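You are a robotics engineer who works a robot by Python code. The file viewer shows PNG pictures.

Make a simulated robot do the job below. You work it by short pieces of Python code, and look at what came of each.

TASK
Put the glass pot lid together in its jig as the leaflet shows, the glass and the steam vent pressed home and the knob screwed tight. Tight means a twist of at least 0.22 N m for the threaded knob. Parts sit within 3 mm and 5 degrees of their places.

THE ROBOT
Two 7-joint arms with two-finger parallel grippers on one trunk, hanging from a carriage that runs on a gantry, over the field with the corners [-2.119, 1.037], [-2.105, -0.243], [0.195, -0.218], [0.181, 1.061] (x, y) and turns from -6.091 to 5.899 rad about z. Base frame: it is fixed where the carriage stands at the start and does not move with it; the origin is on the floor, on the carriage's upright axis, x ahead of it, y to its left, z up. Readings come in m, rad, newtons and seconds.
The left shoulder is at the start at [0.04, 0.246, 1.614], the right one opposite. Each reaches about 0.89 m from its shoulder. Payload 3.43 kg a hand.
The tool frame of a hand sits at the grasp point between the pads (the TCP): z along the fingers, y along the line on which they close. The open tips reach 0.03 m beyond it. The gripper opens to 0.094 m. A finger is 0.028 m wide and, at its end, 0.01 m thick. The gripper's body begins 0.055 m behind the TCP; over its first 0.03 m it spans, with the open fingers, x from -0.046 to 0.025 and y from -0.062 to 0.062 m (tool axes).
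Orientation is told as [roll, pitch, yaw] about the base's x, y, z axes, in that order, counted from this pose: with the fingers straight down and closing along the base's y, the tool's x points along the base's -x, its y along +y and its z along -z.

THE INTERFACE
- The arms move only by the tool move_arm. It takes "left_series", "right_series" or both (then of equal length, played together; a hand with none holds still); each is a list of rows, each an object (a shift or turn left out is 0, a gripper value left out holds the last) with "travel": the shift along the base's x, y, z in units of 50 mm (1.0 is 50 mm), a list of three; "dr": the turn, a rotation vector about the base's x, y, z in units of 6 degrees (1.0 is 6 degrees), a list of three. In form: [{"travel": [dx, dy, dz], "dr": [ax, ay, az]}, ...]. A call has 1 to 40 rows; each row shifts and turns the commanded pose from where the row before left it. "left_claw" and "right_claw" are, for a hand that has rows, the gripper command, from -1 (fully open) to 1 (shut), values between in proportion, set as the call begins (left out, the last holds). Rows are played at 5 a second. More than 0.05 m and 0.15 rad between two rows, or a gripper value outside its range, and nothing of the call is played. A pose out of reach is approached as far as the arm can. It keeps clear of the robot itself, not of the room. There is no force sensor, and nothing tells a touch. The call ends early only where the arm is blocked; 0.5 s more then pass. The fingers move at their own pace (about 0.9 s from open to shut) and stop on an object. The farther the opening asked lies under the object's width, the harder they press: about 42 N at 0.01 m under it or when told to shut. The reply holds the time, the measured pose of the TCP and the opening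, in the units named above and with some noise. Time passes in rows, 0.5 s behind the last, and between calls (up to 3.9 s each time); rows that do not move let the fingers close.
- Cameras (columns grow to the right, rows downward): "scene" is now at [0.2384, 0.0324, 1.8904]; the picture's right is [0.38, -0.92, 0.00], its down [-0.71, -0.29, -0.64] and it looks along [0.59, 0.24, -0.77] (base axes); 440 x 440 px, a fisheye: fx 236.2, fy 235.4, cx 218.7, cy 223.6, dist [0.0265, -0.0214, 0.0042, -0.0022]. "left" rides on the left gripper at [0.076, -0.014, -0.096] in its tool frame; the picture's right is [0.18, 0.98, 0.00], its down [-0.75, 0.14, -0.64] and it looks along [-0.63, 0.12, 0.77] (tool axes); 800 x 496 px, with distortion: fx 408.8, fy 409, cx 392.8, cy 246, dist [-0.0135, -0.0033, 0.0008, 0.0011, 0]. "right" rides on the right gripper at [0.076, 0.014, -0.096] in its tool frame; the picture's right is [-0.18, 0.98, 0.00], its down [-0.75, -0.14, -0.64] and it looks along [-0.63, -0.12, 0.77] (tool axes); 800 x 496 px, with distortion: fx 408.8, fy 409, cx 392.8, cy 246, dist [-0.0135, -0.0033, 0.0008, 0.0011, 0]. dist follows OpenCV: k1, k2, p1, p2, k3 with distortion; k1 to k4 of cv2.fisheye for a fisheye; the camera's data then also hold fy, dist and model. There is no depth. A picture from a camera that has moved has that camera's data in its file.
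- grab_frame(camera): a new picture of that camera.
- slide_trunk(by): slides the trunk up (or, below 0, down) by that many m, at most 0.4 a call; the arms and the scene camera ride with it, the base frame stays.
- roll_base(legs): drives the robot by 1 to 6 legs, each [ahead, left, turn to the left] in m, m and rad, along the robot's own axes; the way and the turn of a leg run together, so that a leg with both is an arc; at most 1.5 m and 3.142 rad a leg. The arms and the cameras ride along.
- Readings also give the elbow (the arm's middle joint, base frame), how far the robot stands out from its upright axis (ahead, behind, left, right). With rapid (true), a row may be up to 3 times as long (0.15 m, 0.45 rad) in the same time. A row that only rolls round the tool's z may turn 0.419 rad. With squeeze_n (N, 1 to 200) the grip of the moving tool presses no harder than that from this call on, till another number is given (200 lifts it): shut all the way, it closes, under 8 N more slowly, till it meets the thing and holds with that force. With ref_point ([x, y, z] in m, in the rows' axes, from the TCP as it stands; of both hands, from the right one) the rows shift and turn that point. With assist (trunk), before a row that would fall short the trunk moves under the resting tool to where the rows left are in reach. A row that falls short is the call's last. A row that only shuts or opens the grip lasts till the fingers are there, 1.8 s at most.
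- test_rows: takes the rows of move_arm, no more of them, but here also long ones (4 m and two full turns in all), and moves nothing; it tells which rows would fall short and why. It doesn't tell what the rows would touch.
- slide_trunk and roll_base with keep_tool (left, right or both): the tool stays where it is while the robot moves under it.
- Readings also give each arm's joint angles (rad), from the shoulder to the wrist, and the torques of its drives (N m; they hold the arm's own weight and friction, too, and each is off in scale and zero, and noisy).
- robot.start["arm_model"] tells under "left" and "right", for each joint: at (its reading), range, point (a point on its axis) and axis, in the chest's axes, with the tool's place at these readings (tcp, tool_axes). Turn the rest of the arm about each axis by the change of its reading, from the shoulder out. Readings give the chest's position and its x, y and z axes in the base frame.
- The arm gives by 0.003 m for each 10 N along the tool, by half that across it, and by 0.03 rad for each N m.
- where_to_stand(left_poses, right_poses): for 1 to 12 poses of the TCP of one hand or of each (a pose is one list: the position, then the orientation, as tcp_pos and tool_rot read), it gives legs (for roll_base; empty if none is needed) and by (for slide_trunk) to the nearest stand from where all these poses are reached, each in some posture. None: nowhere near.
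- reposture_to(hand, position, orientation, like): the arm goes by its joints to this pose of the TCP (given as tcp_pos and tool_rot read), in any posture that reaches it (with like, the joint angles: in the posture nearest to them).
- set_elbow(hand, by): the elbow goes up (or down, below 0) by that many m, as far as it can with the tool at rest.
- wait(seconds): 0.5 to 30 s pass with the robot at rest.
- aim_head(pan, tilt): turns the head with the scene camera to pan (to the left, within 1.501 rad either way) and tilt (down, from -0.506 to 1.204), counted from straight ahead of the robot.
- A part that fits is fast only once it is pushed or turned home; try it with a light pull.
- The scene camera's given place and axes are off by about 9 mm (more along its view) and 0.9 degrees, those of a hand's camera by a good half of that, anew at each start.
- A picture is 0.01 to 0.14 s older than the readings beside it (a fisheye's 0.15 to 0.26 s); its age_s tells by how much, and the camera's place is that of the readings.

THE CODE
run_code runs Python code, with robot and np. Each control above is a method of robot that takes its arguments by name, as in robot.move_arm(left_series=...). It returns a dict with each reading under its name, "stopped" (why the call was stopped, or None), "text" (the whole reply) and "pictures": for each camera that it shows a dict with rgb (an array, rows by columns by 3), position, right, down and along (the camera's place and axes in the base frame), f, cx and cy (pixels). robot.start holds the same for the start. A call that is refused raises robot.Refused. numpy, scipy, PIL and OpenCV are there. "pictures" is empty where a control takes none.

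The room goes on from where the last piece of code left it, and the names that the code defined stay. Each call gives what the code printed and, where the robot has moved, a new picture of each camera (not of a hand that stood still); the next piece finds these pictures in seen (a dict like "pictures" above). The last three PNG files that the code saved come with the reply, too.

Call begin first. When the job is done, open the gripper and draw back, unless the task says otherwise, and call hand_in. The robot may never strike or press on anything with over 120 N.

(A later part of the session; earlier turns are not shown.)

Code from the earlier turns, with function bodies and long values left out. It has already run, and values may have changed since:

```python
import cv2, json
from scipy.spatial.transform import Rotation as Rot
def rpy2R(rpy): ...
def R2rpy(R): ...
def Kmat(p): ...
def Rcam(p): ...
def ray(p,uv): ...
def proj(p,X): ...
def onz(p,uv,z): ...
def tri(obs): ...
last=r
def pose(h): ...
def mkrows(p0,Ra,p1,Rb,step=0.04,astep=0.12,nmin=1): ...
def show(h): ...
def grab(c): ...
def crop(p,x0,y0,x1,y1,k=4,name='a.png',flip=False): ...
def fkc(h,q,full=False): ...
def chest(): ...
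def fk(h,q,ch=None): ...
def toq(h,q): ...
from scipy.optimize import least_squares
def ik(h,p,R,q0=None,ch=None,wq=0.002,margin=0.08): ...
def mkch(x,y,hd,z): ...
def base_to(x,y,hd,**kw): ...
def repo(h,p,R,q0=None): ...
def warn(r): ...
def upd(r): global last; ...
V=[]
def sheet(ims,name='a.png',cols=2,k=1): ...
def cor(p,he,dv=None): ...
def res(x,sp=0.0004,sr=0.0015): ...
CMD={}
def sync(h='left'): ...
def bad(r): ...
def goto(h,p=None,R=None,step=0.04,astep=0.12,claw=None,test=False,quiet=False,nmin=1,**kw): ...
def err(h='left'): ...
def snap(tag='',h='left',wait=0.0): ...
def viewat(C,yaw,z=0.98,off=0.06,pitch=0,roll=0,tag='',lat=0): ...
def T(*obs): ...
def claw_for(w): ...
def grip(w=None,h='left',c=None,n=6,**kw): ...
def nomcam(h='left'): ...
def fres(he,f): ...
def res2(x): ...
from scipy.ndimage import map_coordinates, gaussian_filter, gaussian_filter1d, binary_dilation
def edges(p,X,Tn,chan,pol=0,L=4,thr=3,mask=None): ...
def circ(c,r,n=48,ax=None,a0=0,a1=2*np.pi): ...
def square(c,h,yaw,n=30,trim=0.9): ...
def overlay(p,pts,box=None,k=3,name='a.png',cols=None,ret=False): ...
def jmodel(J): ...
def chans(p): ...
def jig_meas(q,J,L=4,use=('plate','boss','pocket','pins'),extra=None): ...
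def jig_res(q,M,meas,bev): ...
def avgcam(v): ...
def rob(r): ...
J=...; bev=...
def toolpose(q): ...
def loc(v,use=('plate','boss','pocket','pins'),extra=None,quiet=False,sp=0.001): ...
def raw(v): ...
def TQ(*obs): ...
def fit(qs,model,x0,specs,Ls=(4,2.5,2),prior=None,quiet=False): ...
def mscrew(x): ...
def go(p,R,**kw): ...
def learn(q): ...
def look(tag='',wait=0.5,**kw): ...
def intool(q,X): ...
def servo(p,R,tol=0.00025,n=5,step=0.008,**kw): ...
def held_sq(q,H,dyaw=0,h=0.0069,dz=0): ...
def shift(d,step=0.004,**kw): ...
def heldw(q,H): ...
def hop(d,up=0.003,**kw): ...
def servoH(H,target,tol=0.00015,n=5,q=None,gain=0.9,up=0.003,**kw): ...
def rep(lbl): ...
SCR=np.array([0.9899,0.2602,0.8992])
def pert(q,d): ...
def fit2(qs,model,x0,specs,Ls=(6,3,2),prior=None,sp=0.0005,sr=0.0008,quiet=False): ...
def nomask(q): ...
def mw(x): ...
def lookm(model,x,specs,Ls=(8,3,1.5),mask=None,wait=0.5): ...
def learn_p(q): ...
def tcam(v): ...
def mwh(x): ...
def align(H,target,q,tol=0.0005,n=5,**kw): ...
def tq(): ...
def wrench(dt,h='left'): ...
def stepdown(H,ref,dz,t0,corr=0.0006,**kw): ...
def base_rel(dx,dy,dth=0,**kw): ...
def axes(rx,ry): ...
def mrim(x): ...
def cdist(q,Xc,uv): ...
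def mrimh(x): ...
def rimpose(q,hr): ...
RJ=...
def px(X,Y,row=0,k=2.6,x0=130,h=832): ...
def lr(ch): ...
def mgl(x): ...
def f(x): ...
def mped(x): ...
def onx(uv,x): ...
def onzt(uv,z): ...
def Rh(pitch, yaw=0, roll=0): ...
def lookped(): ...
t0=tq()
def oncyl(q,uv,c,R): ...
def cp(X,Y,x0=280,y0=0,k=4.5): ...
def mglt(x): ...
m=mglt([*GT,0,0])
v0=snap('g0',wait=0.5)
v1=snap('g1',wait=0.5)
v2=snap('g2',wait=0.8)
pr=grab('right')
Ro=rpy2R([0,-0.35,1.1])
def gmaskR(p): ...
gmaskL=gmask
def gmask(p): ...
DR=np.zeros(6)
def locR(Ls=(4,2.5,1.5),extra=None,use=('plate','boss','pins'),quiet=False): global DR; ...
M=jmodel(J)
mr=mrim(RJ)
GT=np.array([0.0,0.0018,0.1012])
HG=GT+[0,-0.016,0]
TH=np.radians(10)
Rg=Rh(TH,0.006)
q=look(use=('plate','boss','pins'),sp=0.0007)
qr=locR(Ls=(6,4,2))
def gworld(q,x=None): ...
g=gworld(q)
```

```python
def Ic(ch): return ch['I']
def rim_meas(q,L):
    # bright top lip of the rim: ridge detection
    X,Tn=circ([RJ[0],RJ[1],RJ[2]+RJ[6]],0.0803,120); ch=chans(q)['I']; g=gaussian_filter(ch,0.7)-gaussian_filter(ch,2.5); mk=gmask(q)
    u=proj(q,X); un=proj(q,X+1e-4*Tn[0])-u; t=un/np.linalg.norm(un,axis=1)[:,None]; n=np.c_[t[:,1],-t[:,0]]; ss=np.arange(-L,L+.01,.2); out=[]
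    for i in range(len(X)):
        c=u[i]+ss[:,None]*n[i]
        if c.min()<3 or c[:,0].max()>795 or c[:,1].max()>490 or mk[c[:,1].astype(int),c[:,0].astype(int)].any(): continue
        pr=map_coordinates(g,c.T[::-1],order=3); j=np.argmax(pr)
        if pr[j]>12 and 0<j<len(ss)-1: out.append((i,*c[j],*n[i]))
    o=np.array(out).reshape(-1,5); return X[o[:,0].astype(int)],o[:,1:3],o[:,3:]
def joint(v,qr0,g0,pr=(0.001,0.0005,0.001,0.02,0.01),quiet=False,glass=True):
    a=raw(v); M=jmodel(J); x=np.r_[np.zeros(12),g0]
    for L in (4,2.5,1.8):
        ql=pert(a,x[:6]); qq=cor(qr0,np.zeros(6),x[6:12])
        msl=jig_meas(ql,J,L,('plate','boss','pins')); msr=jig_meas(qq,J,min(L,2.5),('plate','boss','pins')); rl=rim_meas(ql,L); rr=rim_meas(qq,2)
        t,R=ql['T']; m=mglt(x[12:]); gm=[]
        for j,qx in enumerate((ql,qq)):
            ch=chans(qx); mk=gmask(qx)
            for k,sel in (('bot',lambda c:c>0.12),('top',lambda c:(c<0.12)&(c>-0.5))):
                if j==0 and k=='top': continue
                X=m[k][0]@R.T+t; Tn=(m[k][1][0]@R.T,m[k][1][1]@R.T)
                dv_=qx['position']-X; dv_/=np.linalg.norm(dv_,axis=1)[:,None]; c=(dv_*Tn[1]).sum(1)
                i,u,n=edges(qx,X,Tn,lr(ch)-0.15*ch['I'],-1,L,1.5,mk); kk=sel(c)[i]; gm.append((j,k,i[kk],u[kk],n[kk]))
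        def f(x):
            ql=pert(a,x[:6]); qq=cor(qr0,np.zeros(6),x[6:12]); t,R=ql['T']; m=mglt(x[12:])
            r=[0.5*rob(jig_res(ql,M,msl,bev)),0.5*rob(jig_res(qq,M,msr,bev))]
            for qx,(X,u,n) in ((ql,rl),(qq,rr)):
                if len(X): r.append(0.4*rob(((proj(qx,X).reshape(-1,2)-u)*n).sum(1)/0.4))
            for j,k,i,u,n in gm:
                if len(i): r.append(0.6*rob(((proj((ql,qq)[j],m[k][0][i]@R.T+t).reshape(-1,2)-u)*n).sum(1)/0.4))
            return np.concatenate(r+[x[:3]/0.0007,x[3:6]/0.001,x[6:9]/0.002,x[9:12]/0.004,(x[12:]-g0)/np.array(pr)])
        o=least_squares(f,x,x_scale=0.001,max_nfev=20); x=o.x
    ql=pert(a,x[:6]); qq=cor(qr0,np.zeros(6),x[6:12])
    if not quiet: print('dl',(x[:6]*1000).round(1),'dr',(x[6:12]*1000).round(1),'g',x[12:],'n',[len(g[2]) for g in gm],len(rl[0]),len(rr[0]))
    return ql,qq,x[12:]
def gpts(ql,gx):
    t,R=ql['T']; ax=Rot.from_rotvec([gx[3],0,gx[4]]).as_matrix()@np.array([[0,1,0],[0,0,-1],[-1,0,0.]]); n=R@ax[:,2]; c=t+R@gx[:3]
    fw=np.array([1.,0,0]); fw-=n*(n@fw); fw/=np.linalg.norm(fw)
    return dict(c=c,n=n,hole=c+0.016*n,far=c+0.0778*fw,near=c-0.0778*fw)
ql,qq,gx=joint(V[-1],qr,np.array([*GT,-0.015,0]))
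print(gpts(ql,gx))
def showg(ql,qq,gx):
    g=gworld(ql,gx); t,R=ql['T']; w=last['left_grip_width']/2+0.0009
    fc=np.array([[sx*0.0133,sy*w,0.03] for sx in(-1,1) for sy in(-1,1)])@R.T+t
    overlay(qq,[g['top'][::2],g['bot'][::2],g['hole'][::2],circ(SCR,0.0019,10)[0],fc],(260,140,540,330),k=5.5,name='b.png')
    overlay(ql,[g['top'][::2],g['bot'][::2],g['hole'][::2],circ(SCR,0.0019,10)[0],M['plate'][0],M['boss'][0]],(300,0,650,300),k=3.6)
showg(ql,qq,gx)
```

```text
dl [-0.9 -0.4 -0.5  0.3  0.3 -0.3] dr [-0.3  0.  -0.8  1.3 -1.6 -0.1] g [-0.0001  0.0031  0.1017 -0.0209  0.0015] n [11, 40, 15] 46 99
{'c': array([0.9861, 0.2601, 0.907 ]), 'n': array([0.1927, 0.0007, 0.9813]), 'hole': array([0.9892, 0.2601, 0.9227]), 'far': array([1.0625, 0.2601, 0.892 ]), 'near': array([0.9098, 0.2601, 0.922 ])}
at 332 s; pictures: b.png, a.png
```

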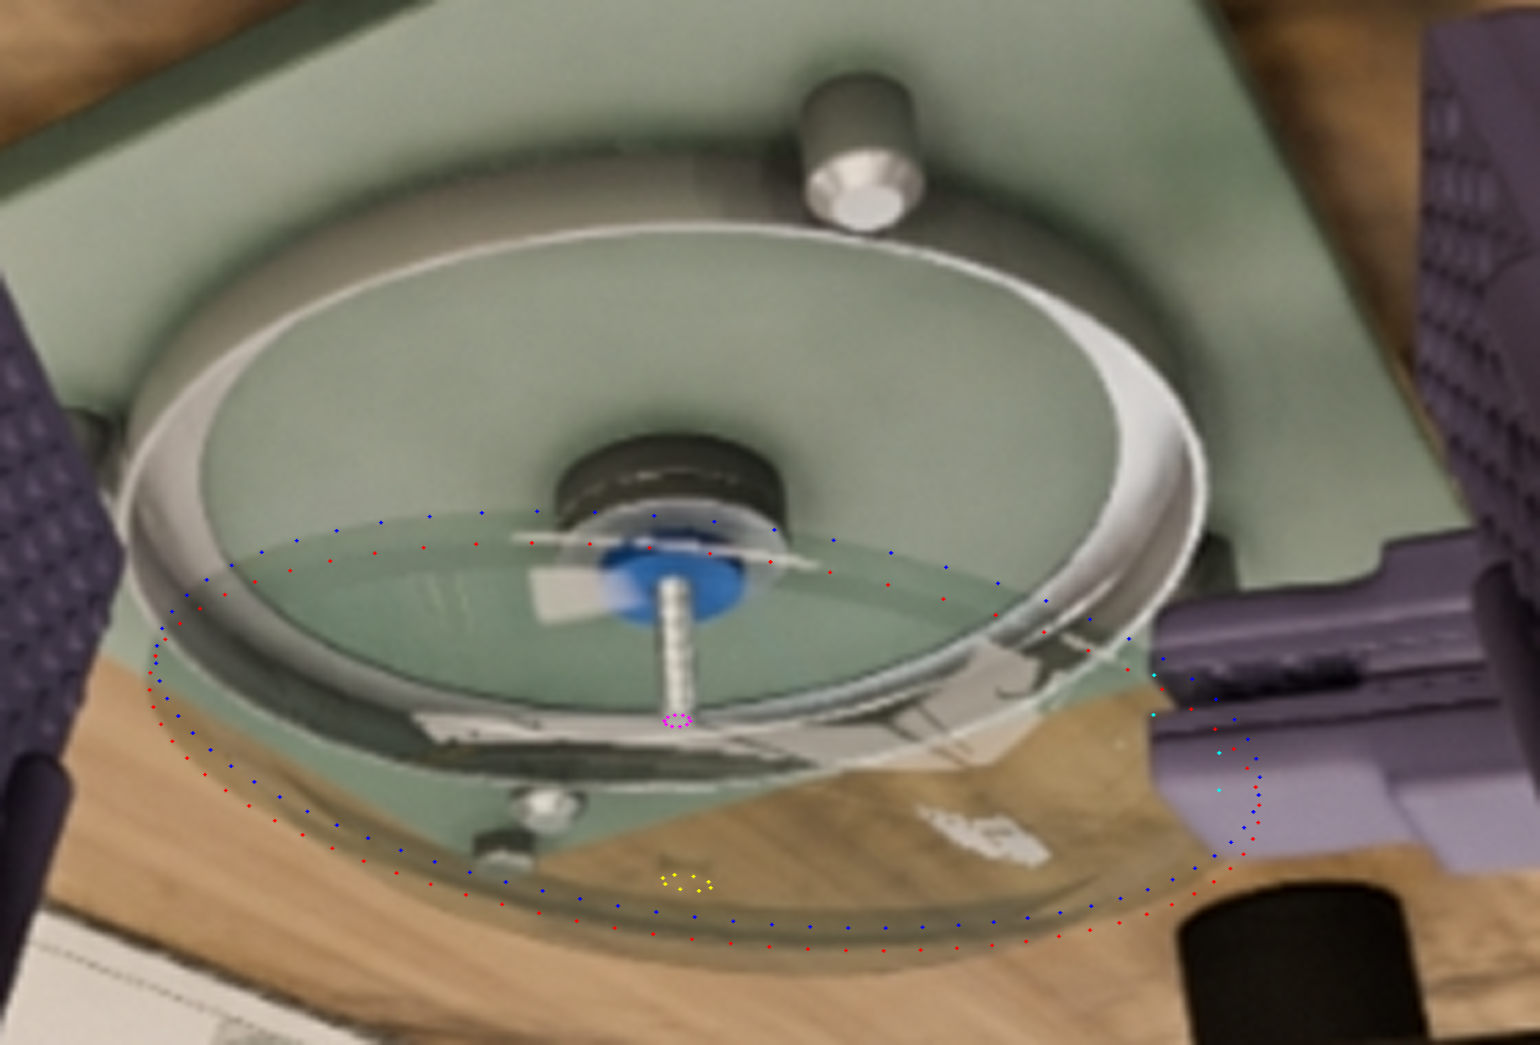

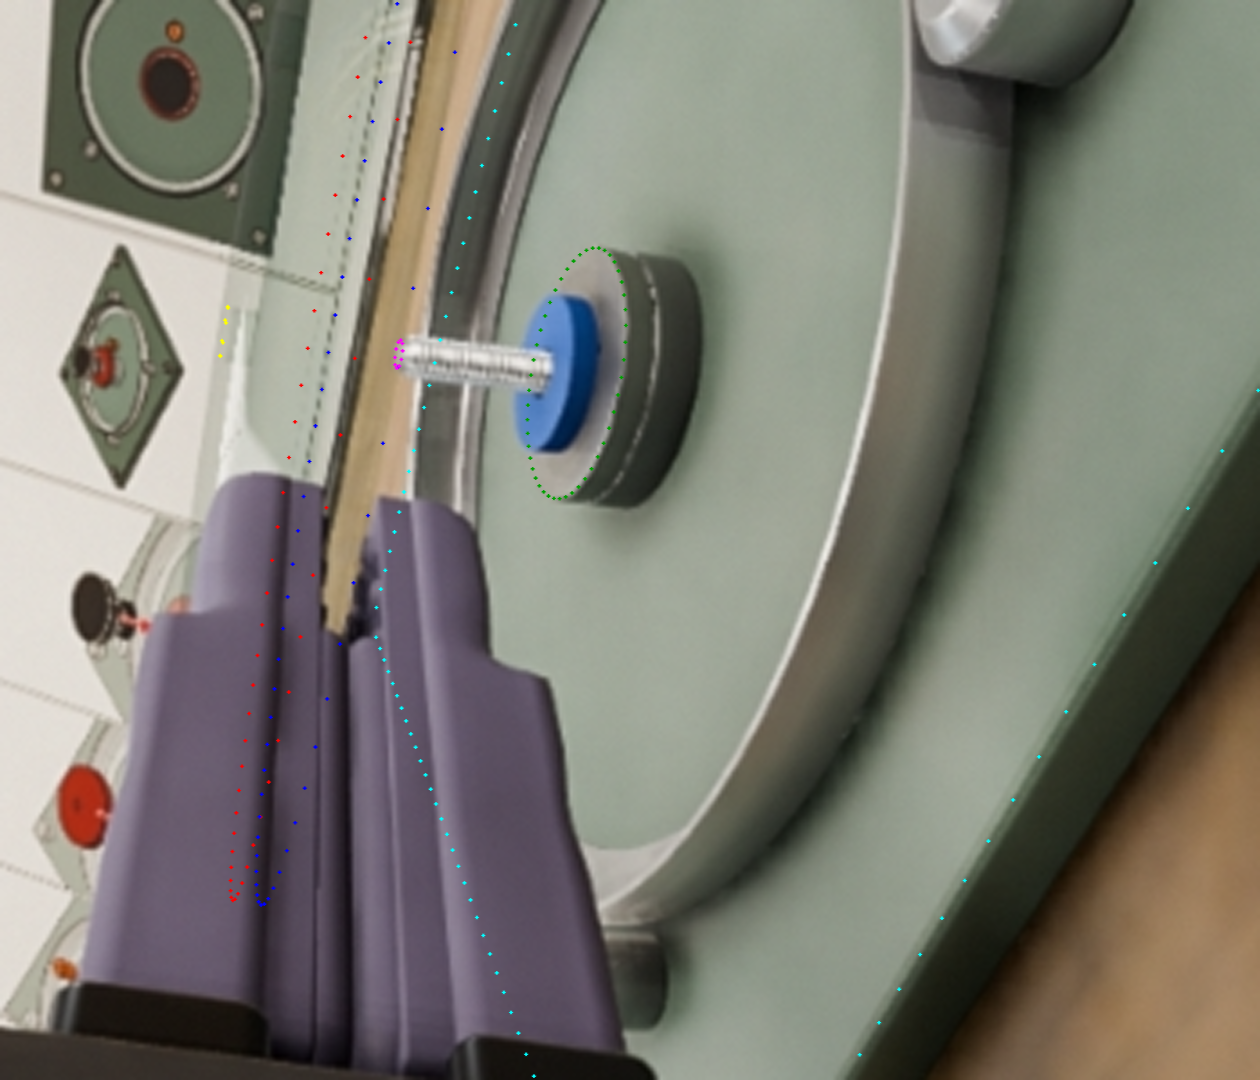

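```python
def chk(quiet=False,pic=True):
    global gx,qr
    v=snap('gl',wait=0.5); qr=locR(Ls=(2.5,1.5),quiet=True)
    ql,qq,g=joint(v,qr,gx,pr=(0.0004,0.0004,0.0004,0.005,0.005),quiet=quiet); P=gpts(ql,g)
    print('hole err',((P['hole']-SCR)*1000).round(2),'far',P['far'],'near',P['near'],'tilt %.1f'%np.degrees(np.arccos(P['n'][2])),'F',wrench(tq()-t0)[:3].round(1),'true-cmd',((ql['T'][0]-v['cmd'][0])*1000).round(1))
    if pic: showg(ql,qq,g)
    return ql,qq,g,P
shift([0.0008,0.0001,-0.0175],step=0.004); t0=tq()
ql,qq,g,P=chk()
```

```text
dl [-0.9 -0.3 -0.9  0.2 -0.1 -0.1] dr [-0.  -0.3 -0.2  0.7 -0.4  0.5] g [ 0.      0.0032  0.1019 -0.0266 -0.0035] n [9, 43, 18] 33 87
hole err [ 0.05 -0.19  6.17] far [1.063  0.2599 0.8743] near [0.9105 0.26   0.9051] tilt 11.4 F [-0.3 -0.3 -0.2] true-cmd [-2.8  1.1 -0.1]
at 334 s; pictures: scene, left, b.png, a.png
```

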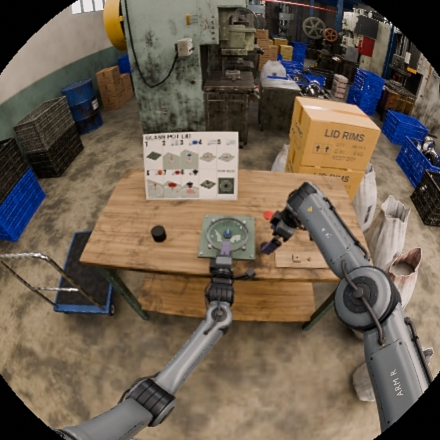

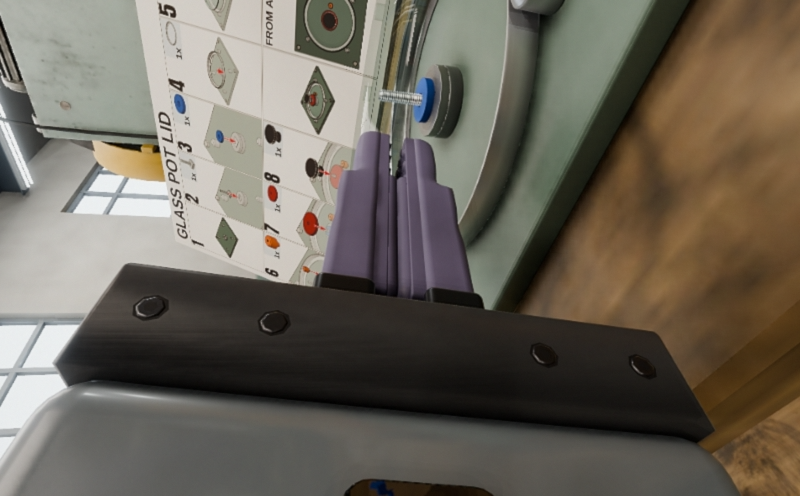

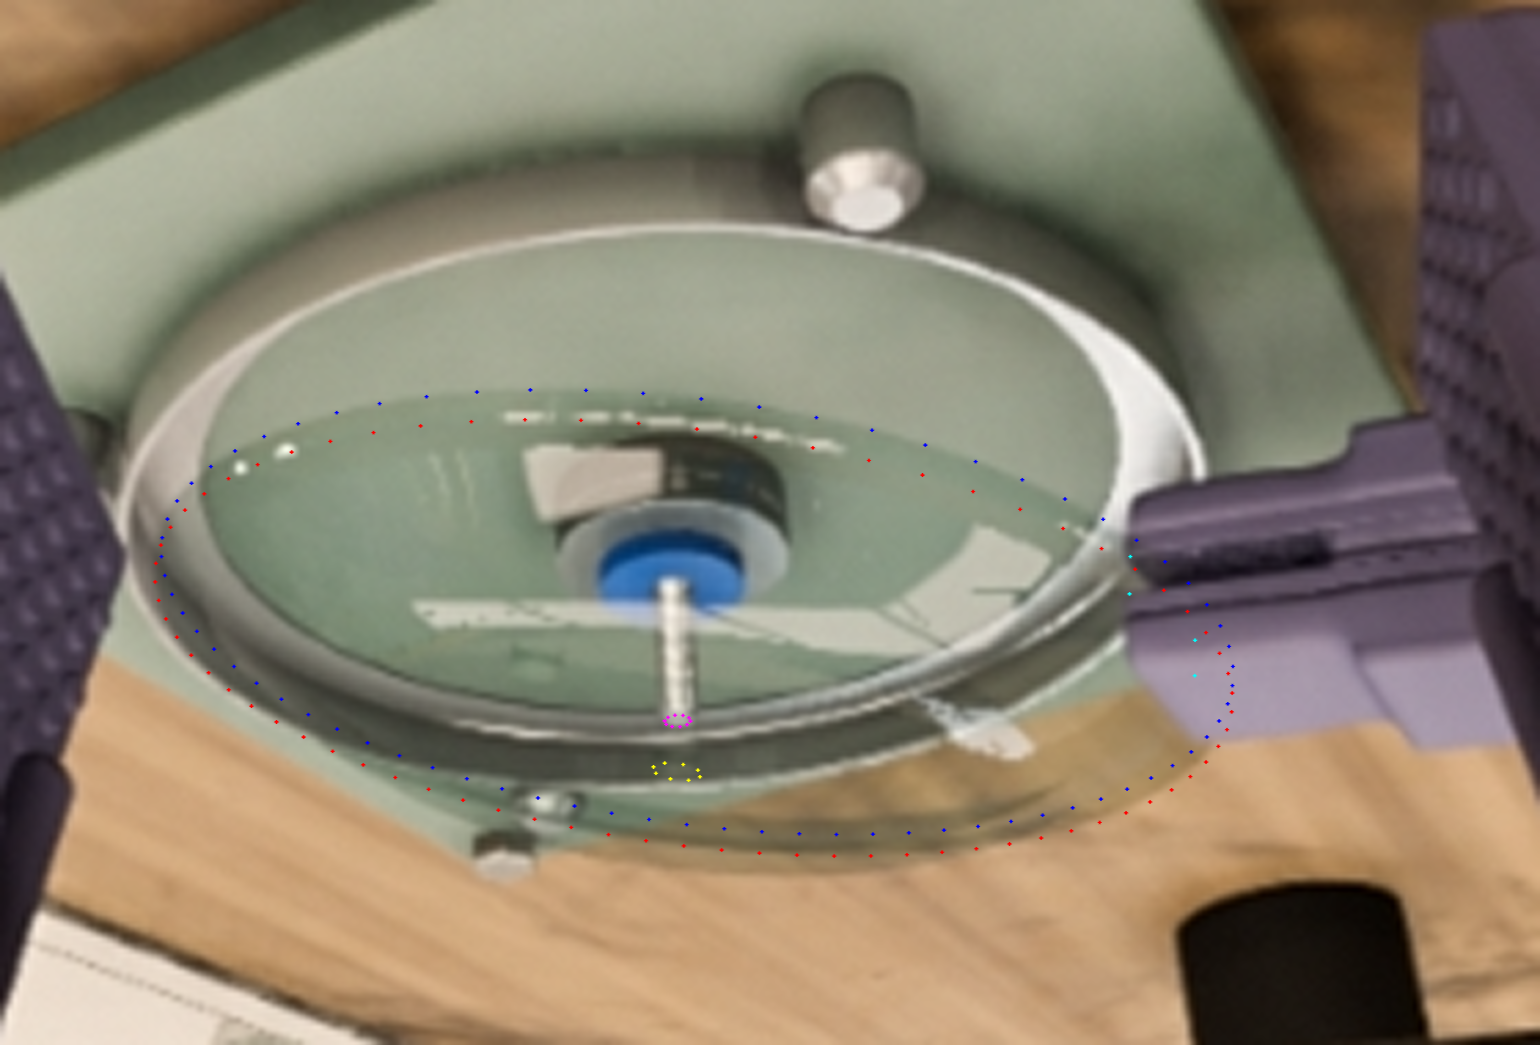

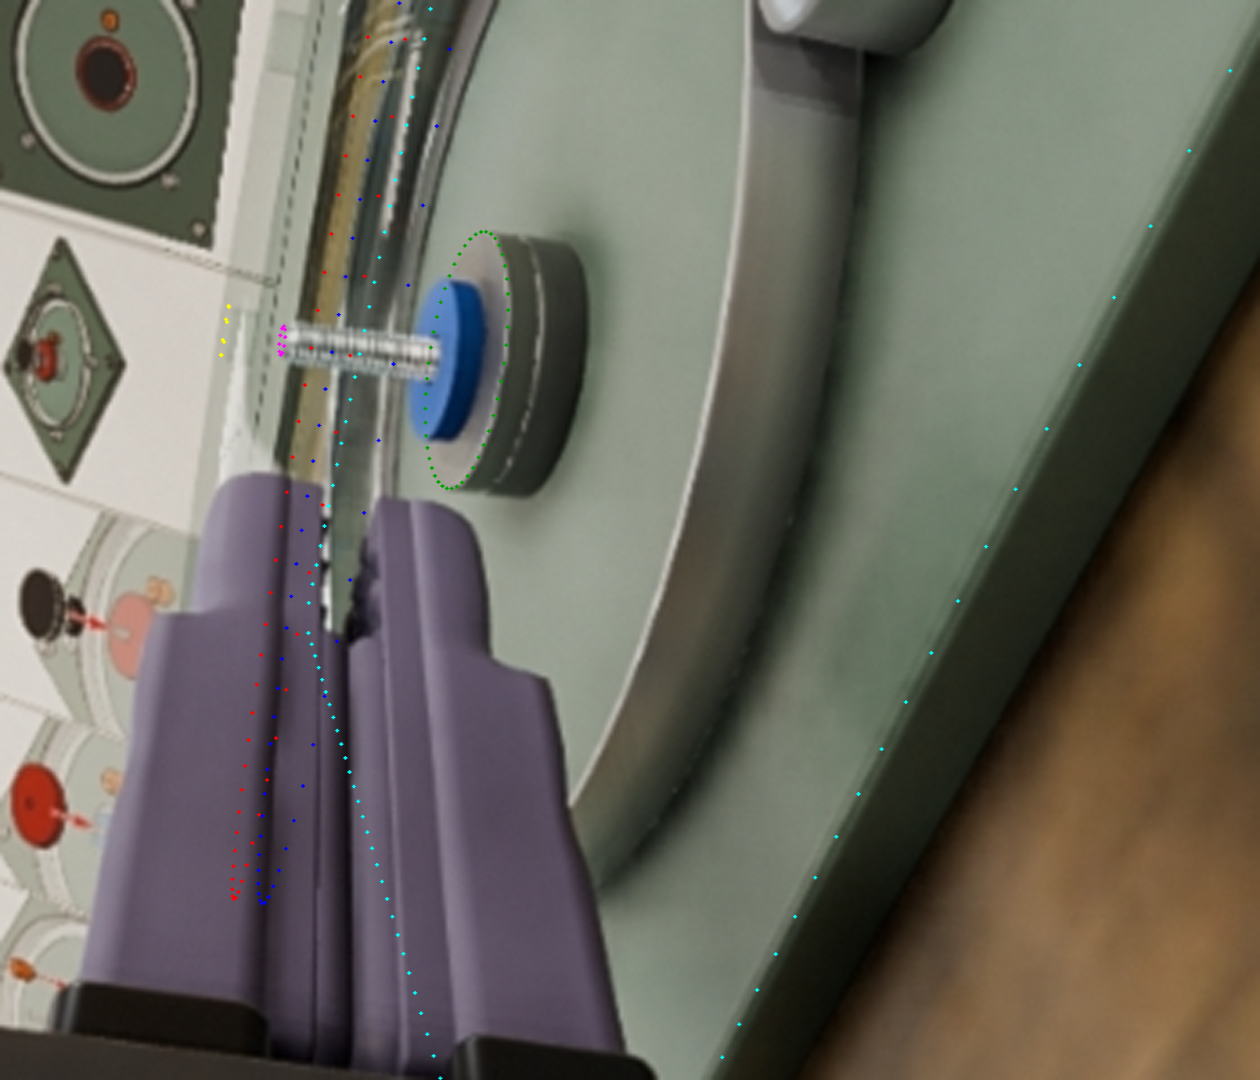

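```python
gx=g; t0=tq(); ims=[]
for i in range(5):
    e=P['hole']-SCR; d=np.array([0,0,-0.002]); 
    for k in (0,1):
        if abs(e[k])>0.0006: d[k]=-e[k]*0.7
    shift(d); ql,qq,g,P=chk(quiet=True,pic=False); gx=0.5*(gx+g)
    ims.append(np.rot90(ql['rgb'][60:140,340:440],-1)); 
    if wrench(tq()-t0)[2]>2.0: break
showg(ql,qq,g); sheet(ims,cols=5,k=4,name='c.png')
```

```text
hole err [1.59 0.34 3.48] far [1.0646 0.2604 0.8716] near [0.9121 0.2605 0.9024] tilt 11.4 F [-0.8  0.5  0.5] true-cmd [-0.7  1.3 -0.4]
hole err [-0.13  0.33  1.26] far [1.0629 0.2602 0.8695] near [0.9103 0.2605 0.9   ] tilt 11.3 F [-1.3  0.6  0.6] true-cmd [-2.   1.1 -0.3]
hole err [ 0.85  0.36 -0.59] far [1.0638 0.2603 0.8674] near [0.9113 0.2606 0.8985] tilt 11.5 F [-0.3  0.1  0.3] true-cmd [-0.3  1.1 -0.1]
hole err [ 0.53  0.29 -2.73] far [1.0635 0.2602 0.8653] near [0.911  0.2605 0.8963] tilt 11.5 F [-0.6  0.4  0.5] true-cmd [ 0.1  1.2 -0.3]
hole err [-0.17  0.48 -4.78] far [1.0628 0.2605 0.8634] near [0.9103 0.2607 0.8941] tilt 11.4 F [-0.5  0.7  0.9] true-cmd [-1.5  1.5 -0.5]
at 339 s; pictures: scene, left, b.png, a.png, c.png
```

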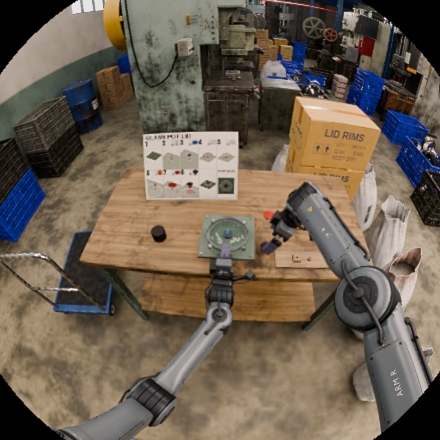

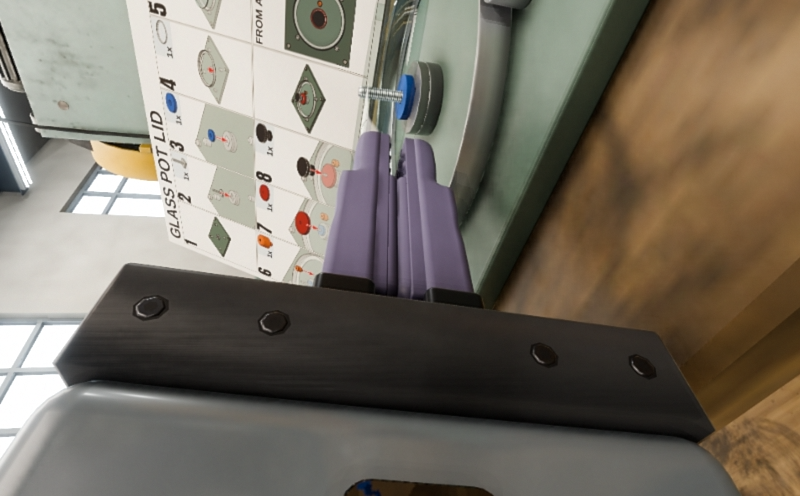

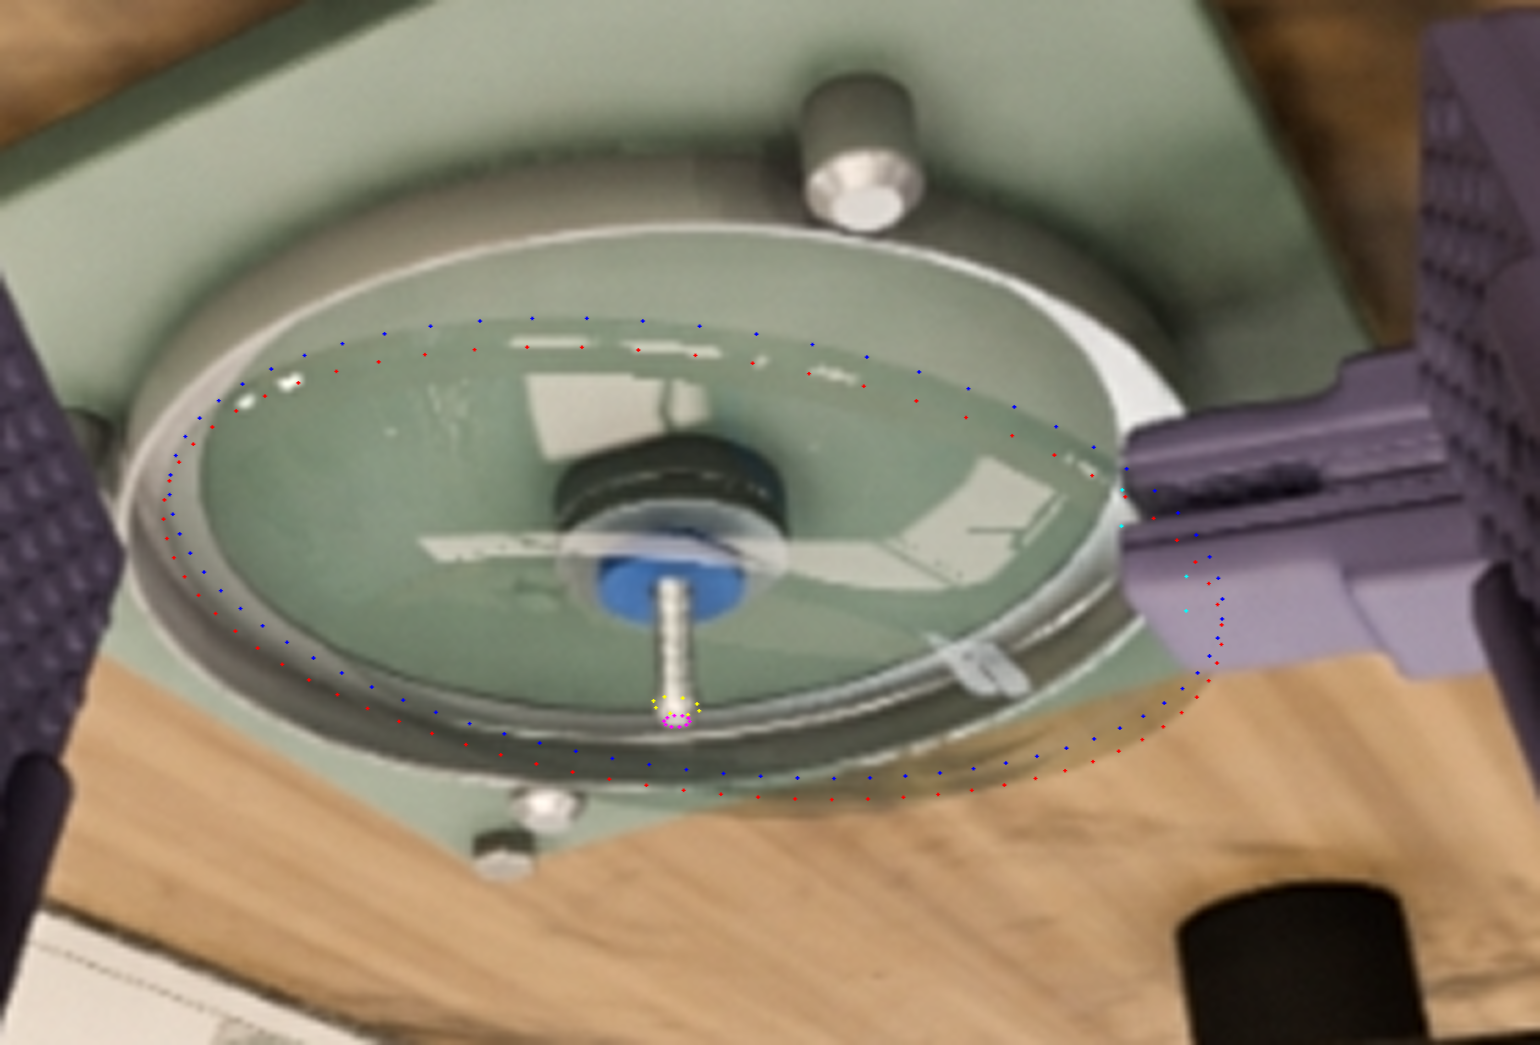

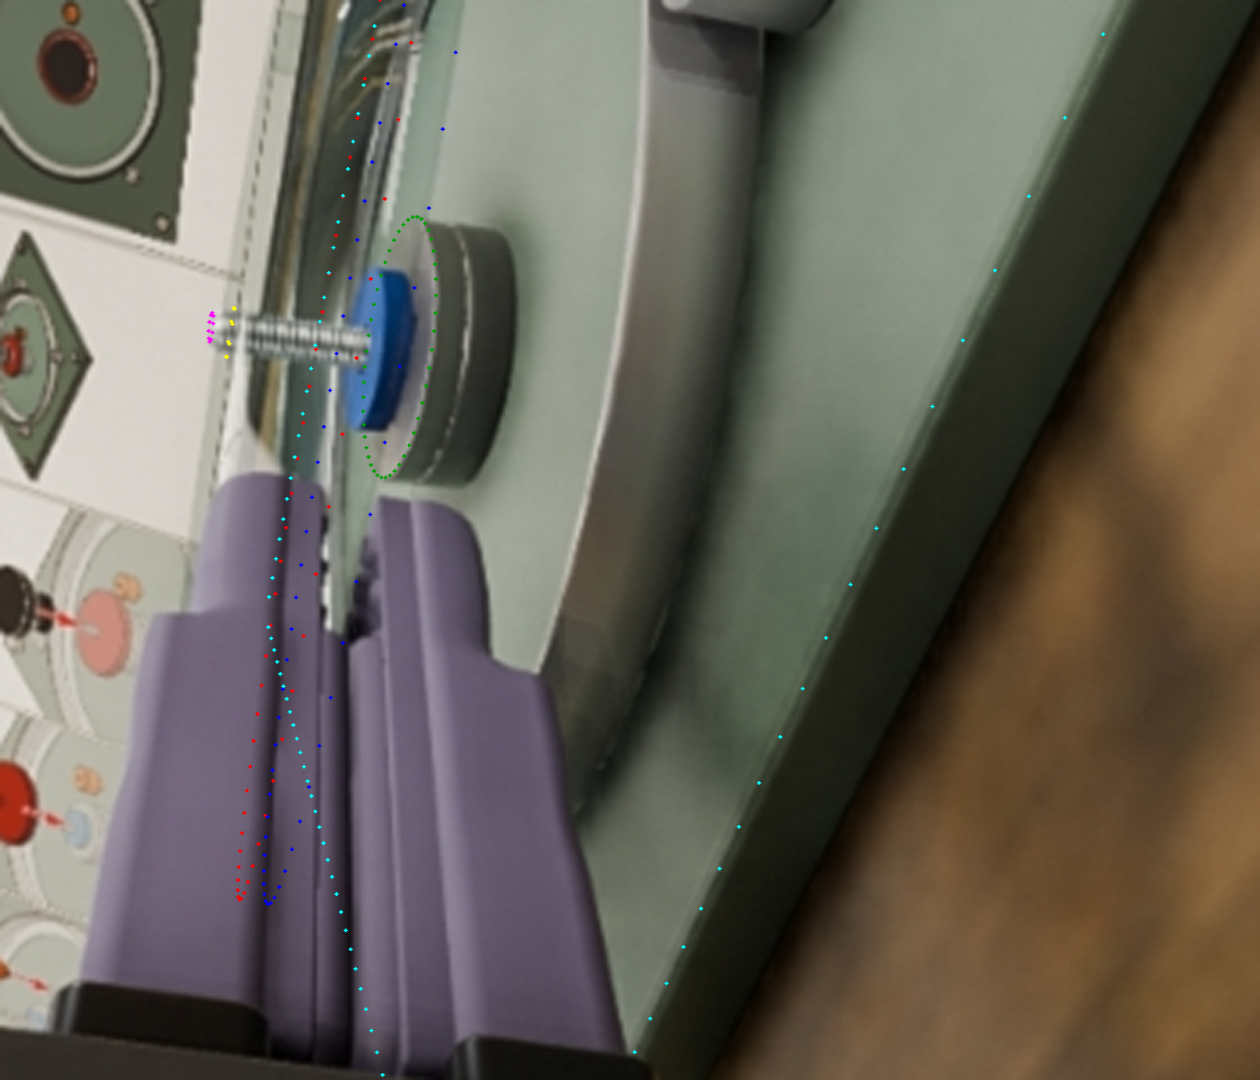

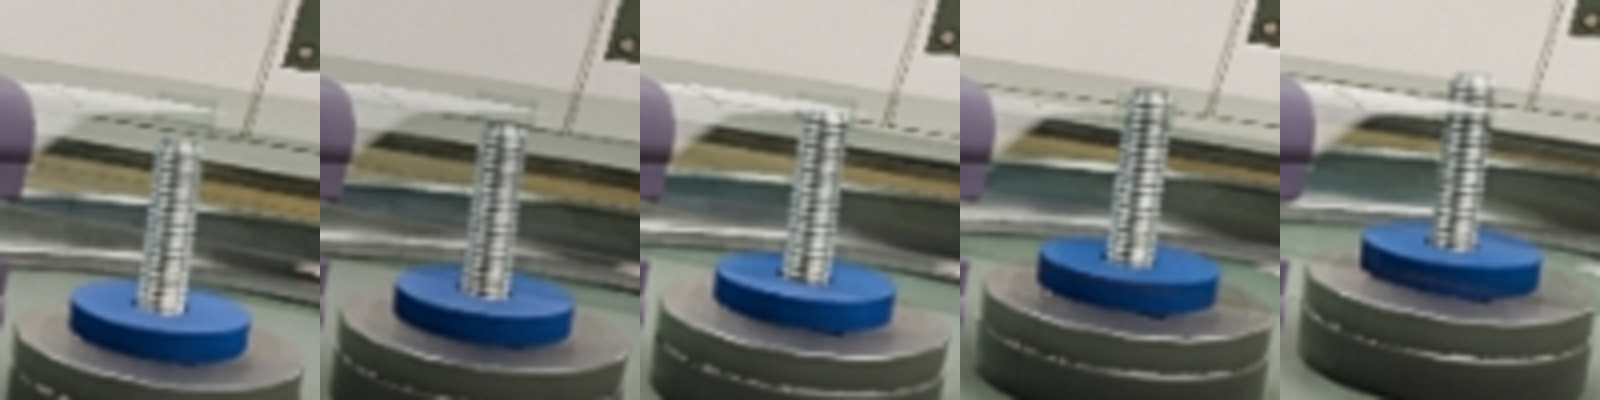

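```python
goto('right',[0.905,0.07,0.99],rpy2R([0,-0.33,1.3]),step=0.02)
upd(robot.wait(seconds=0.5)); qr=locR(Ls=(6,3,1.5))
shift([0.0004,-0.0003,-0.0012]); ql,qq,g,P=chk(quiet=True,pic=False)
RG=Rh(np.radians(10),0.006)
grip(0.010,n=4)
def chk2(gw,pic=True,name='b.png'):
    """free glass: world pose gw=(cx,cy,cz,rx,ry); fit from both cameras"""
    global qr
    v=snap('gl',wait=0.5); qr=locR(Ls=(2.5,1.5),quiet=True); a=raw(v); M=jmodel(J); x=np.zeros(6)
    for L in (4,2):
        ql=pert(a,x); msl=jig_meas(ql,J,L,('plate','boss','pins')); rl=rim_meas(ql,L)
        def f(x):
            ql=pert(a,x); r=[0.5*rob(jig_res(ql,M,msl,bev))]
            if len(rl[0]): r.append(0.4*rob(((proj(ql,rl[0]).reshape(-1,2)-rl[1])*rl[2]).sum(1)/0.4))
            return np.concatenate(r+[x[:3]/0.0007,x[3:]/0.001])
        x=least_squares(f,x,x_scale=0.001).x
    ql=pert(a,x); w=last['left_grip_width']; cpt=heldw(ql,np.array([0,w/2,0.0241]))
    print('contact',cpt,'w',w,'pitch %.1f'%np.degrees(np.arcsin(-ql['T'][1][2,2])),'true-cmd',((ql['T'][0]-v['cmd'][0])*1000).round(1),'F',wrench(tq()-t0)[:3].round(1))
    return ql,qr,cpt
def gl_from_near(pn):
    th=np.arcsin((pn[2]-0.8623)/0.1556); ax=axes(0,th); c=pn+ax[:,0]*0.0778
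    return np.array([*c,0,th])
def mg(x):
    ax=axes(x[3],x[4]); c=np.array(x[:3])
    return dict(top=circ(c+ax[:,2]*0.004,0.0778,72,ax),bot=circ(c,0.0778,72,ax),hole=circ(c+ax[:,2]*0.0177,0.0035,10,ax))
def show2(ql,qq,gw):
    g=mg(gw); pts=[g['top'][0],g['bot'][0],g['hole'][0],circ(SCR,0.0019,10)[0]]; c=proj(qq,[0.98,0.26,0.88]).astype(int)
    overlay(qq,pts,(c[0]-130,c[1]-75,c[0]+130,c[1]+75),k=6,name='b.png'); overlay(ql,pts,(280,0,600,280),k=3.6)
ql,qq,cpt=chk2(None); show2(ql,qq,gl_from_near(cpt))
```

```text
right cmd [0.905 0.07  0.99 ] [ 0.   -0.33  1.3 ] | read-cmd mm [ 1.1 -0.9 -0.4] mrad [ 2. -4. -1.] w 0.0941 q [1.543, -0.017, -2.424, 0.339, -0.74, 0.967, 1.131]
locR [-5.7 -8.6  2.8 -4.3 -6.9  9.7] [49, 55, 33, 25] rms 0.36 sd [0.69 0.56 1.04 1.72 2.11 2.01]
hole err [ 0.52  0.37 -5.79] far [1.0636 0.2603 0.8626] near [0.911  0.2606 0.8928] tilt 11.2 F [-1.2  0.6  1.7] true-cmd [-0.5  1.6 -0.8]
width 0.0094
contact [0.9098 0.2599 0.89  ] w 0.0094 pitch 10.1 true-cmd [-1.6  1.5 -0.5] F [-1.3  0.8  1.9]
at 343 s; pictures: scene, right, left, b.png, a.png
```

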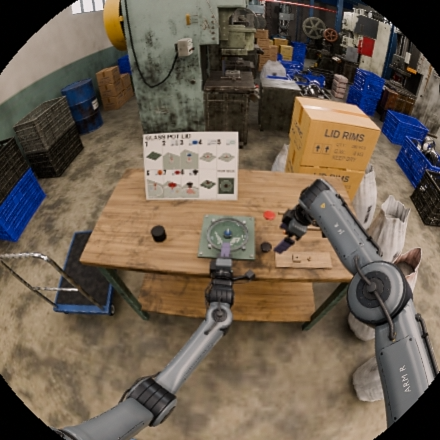

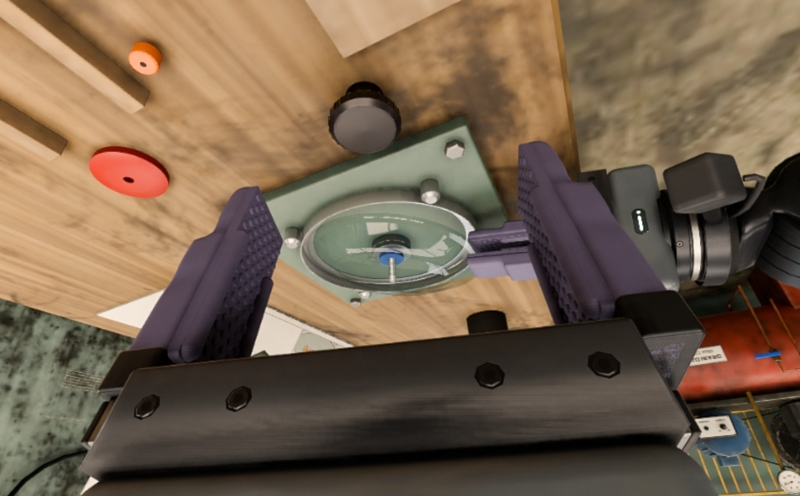

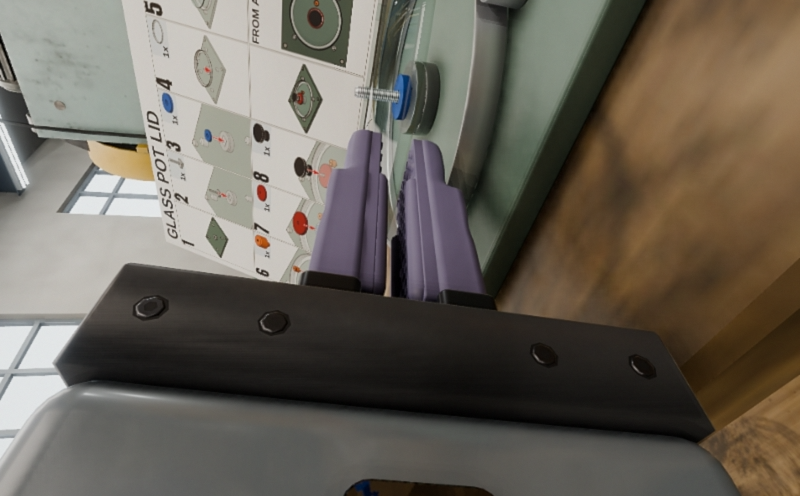

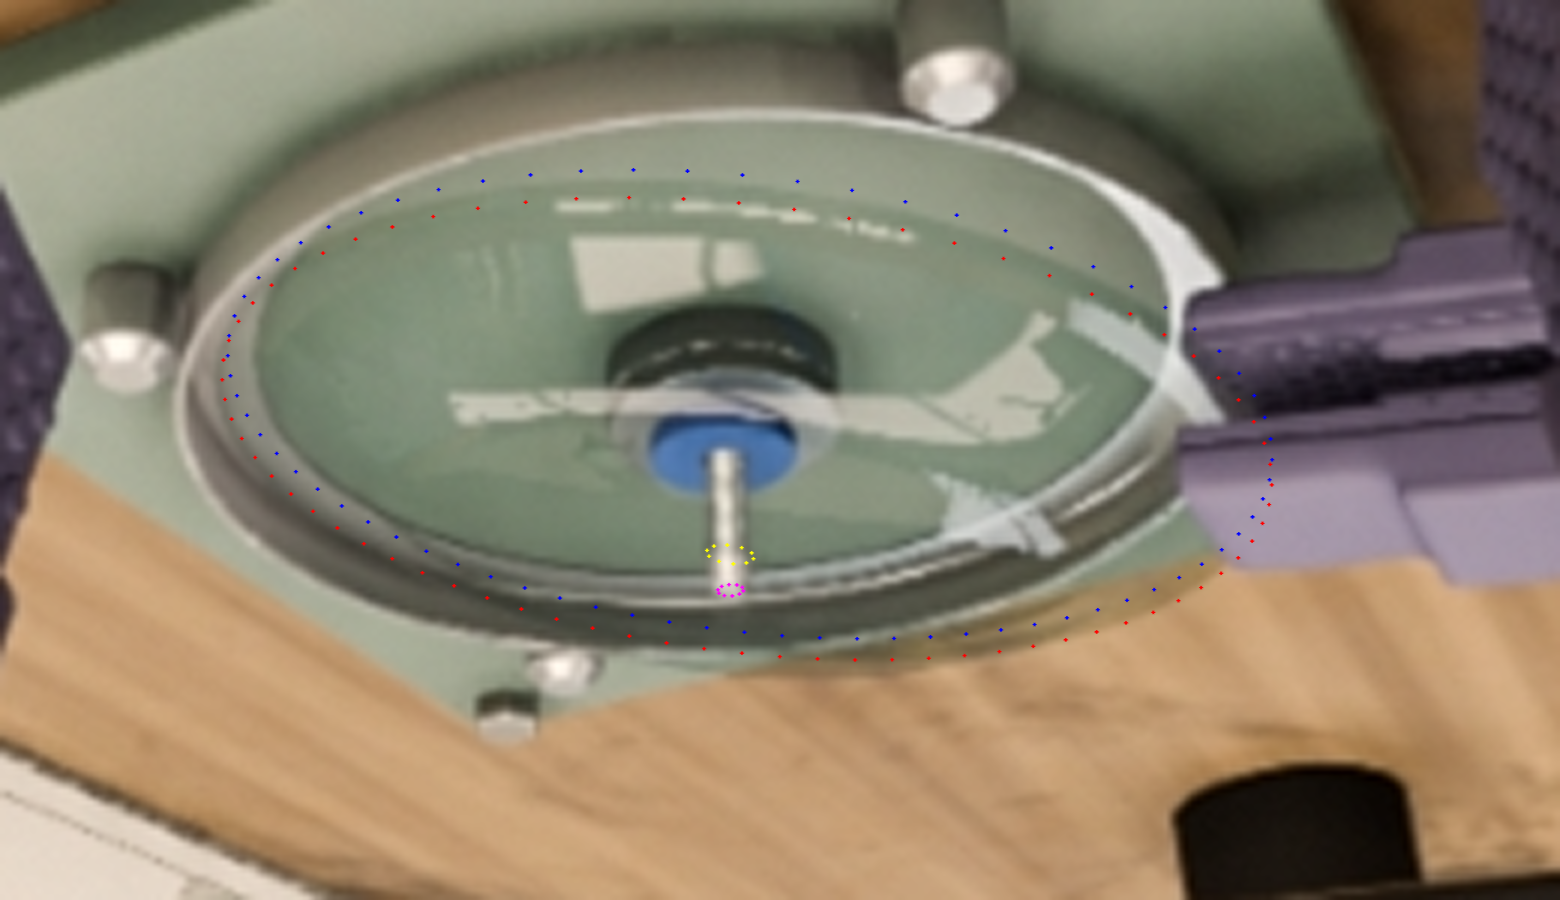

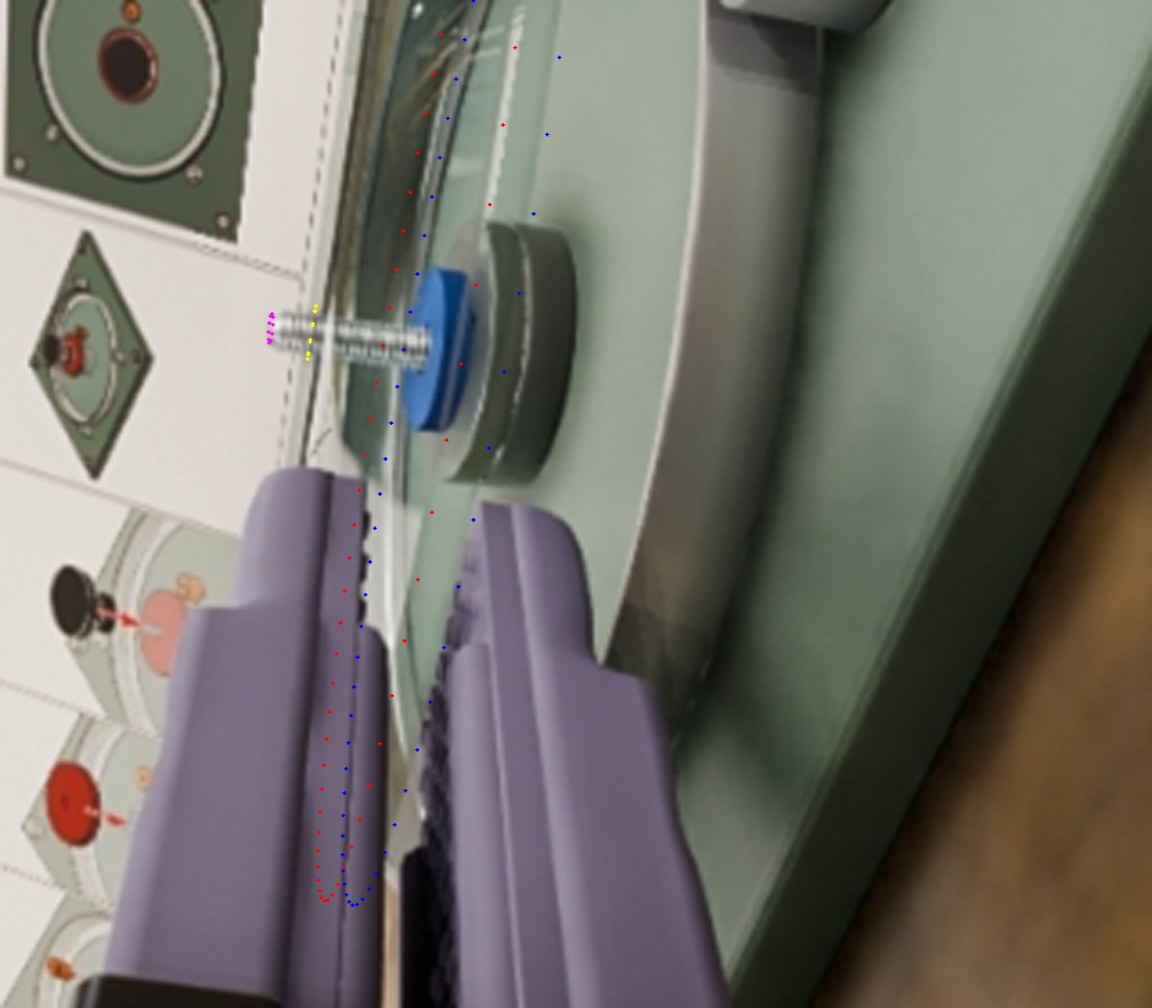

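```python
up=-RG[:,1]
for w in (0.018,0.026,0.034,0.042):
    shift(up*0.004,step=0.002); grip(w,n=3)
ql,qq,cpt=chk2(None)
def pitch_about(deg,target,cpt,ql,n=None):
    """turn the hand to this pitch about the lower pad's contact line and bring that line to target"""
    w=last['left_grip_width']; Hc=np.array([0,w/2,0.0241]); p0,Ra=CMD['left']
    cur=np.arcsin(-ql['T'][1][2,2]); dth=np.radians(deg)-cur; n=n or int(max(2,np.ceil(abs(dth)/0.026)))
    rows=[]; pp=p0.copy(); c0=p0+Ra@Hc
    for i in range(1,n+1):
        Ri=Rot.from_rotvec([0,dth*i/n,0]).as_matrix()@Ra; pi=c0+(np.array(target)-cpt)*i/n-Ri@Hc
        rows.append(dict(travel=((pi-pp)/0.05).tolist(),dr=[0,np.degrees(dth/n)/6,0])); pp=pi
    r=upd(robot.move_arm(left_series=rows)); CMD['left']=(pp,Ri)
    if bad(r): sync(); raise RuntimeError('short')
pitch_about(22,[0.9106,0.2599,0.8895],cpt,ql); ql,qq,cpt=chk2(None)
show2(ql,qq,gl_from_near(cpt))
```

```text
width 0.0182
width 0.0256
width 0.0336
width 0.0419
contact [0.9101 0.2606 0.8891] w 0.0419 pitch 10.1 true-cmd [-1.1  2.2 -1. ] F [-0.9  0.7  1.4]
contact [0.9104 0.2598 0.8896] w 0.0419 pitch 21.8 true-cmd [-1.4  2.1 -1. ] F [-2.6  1.   1.9]
at 355 s; pictures: scene, left, b.png, a.png
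```

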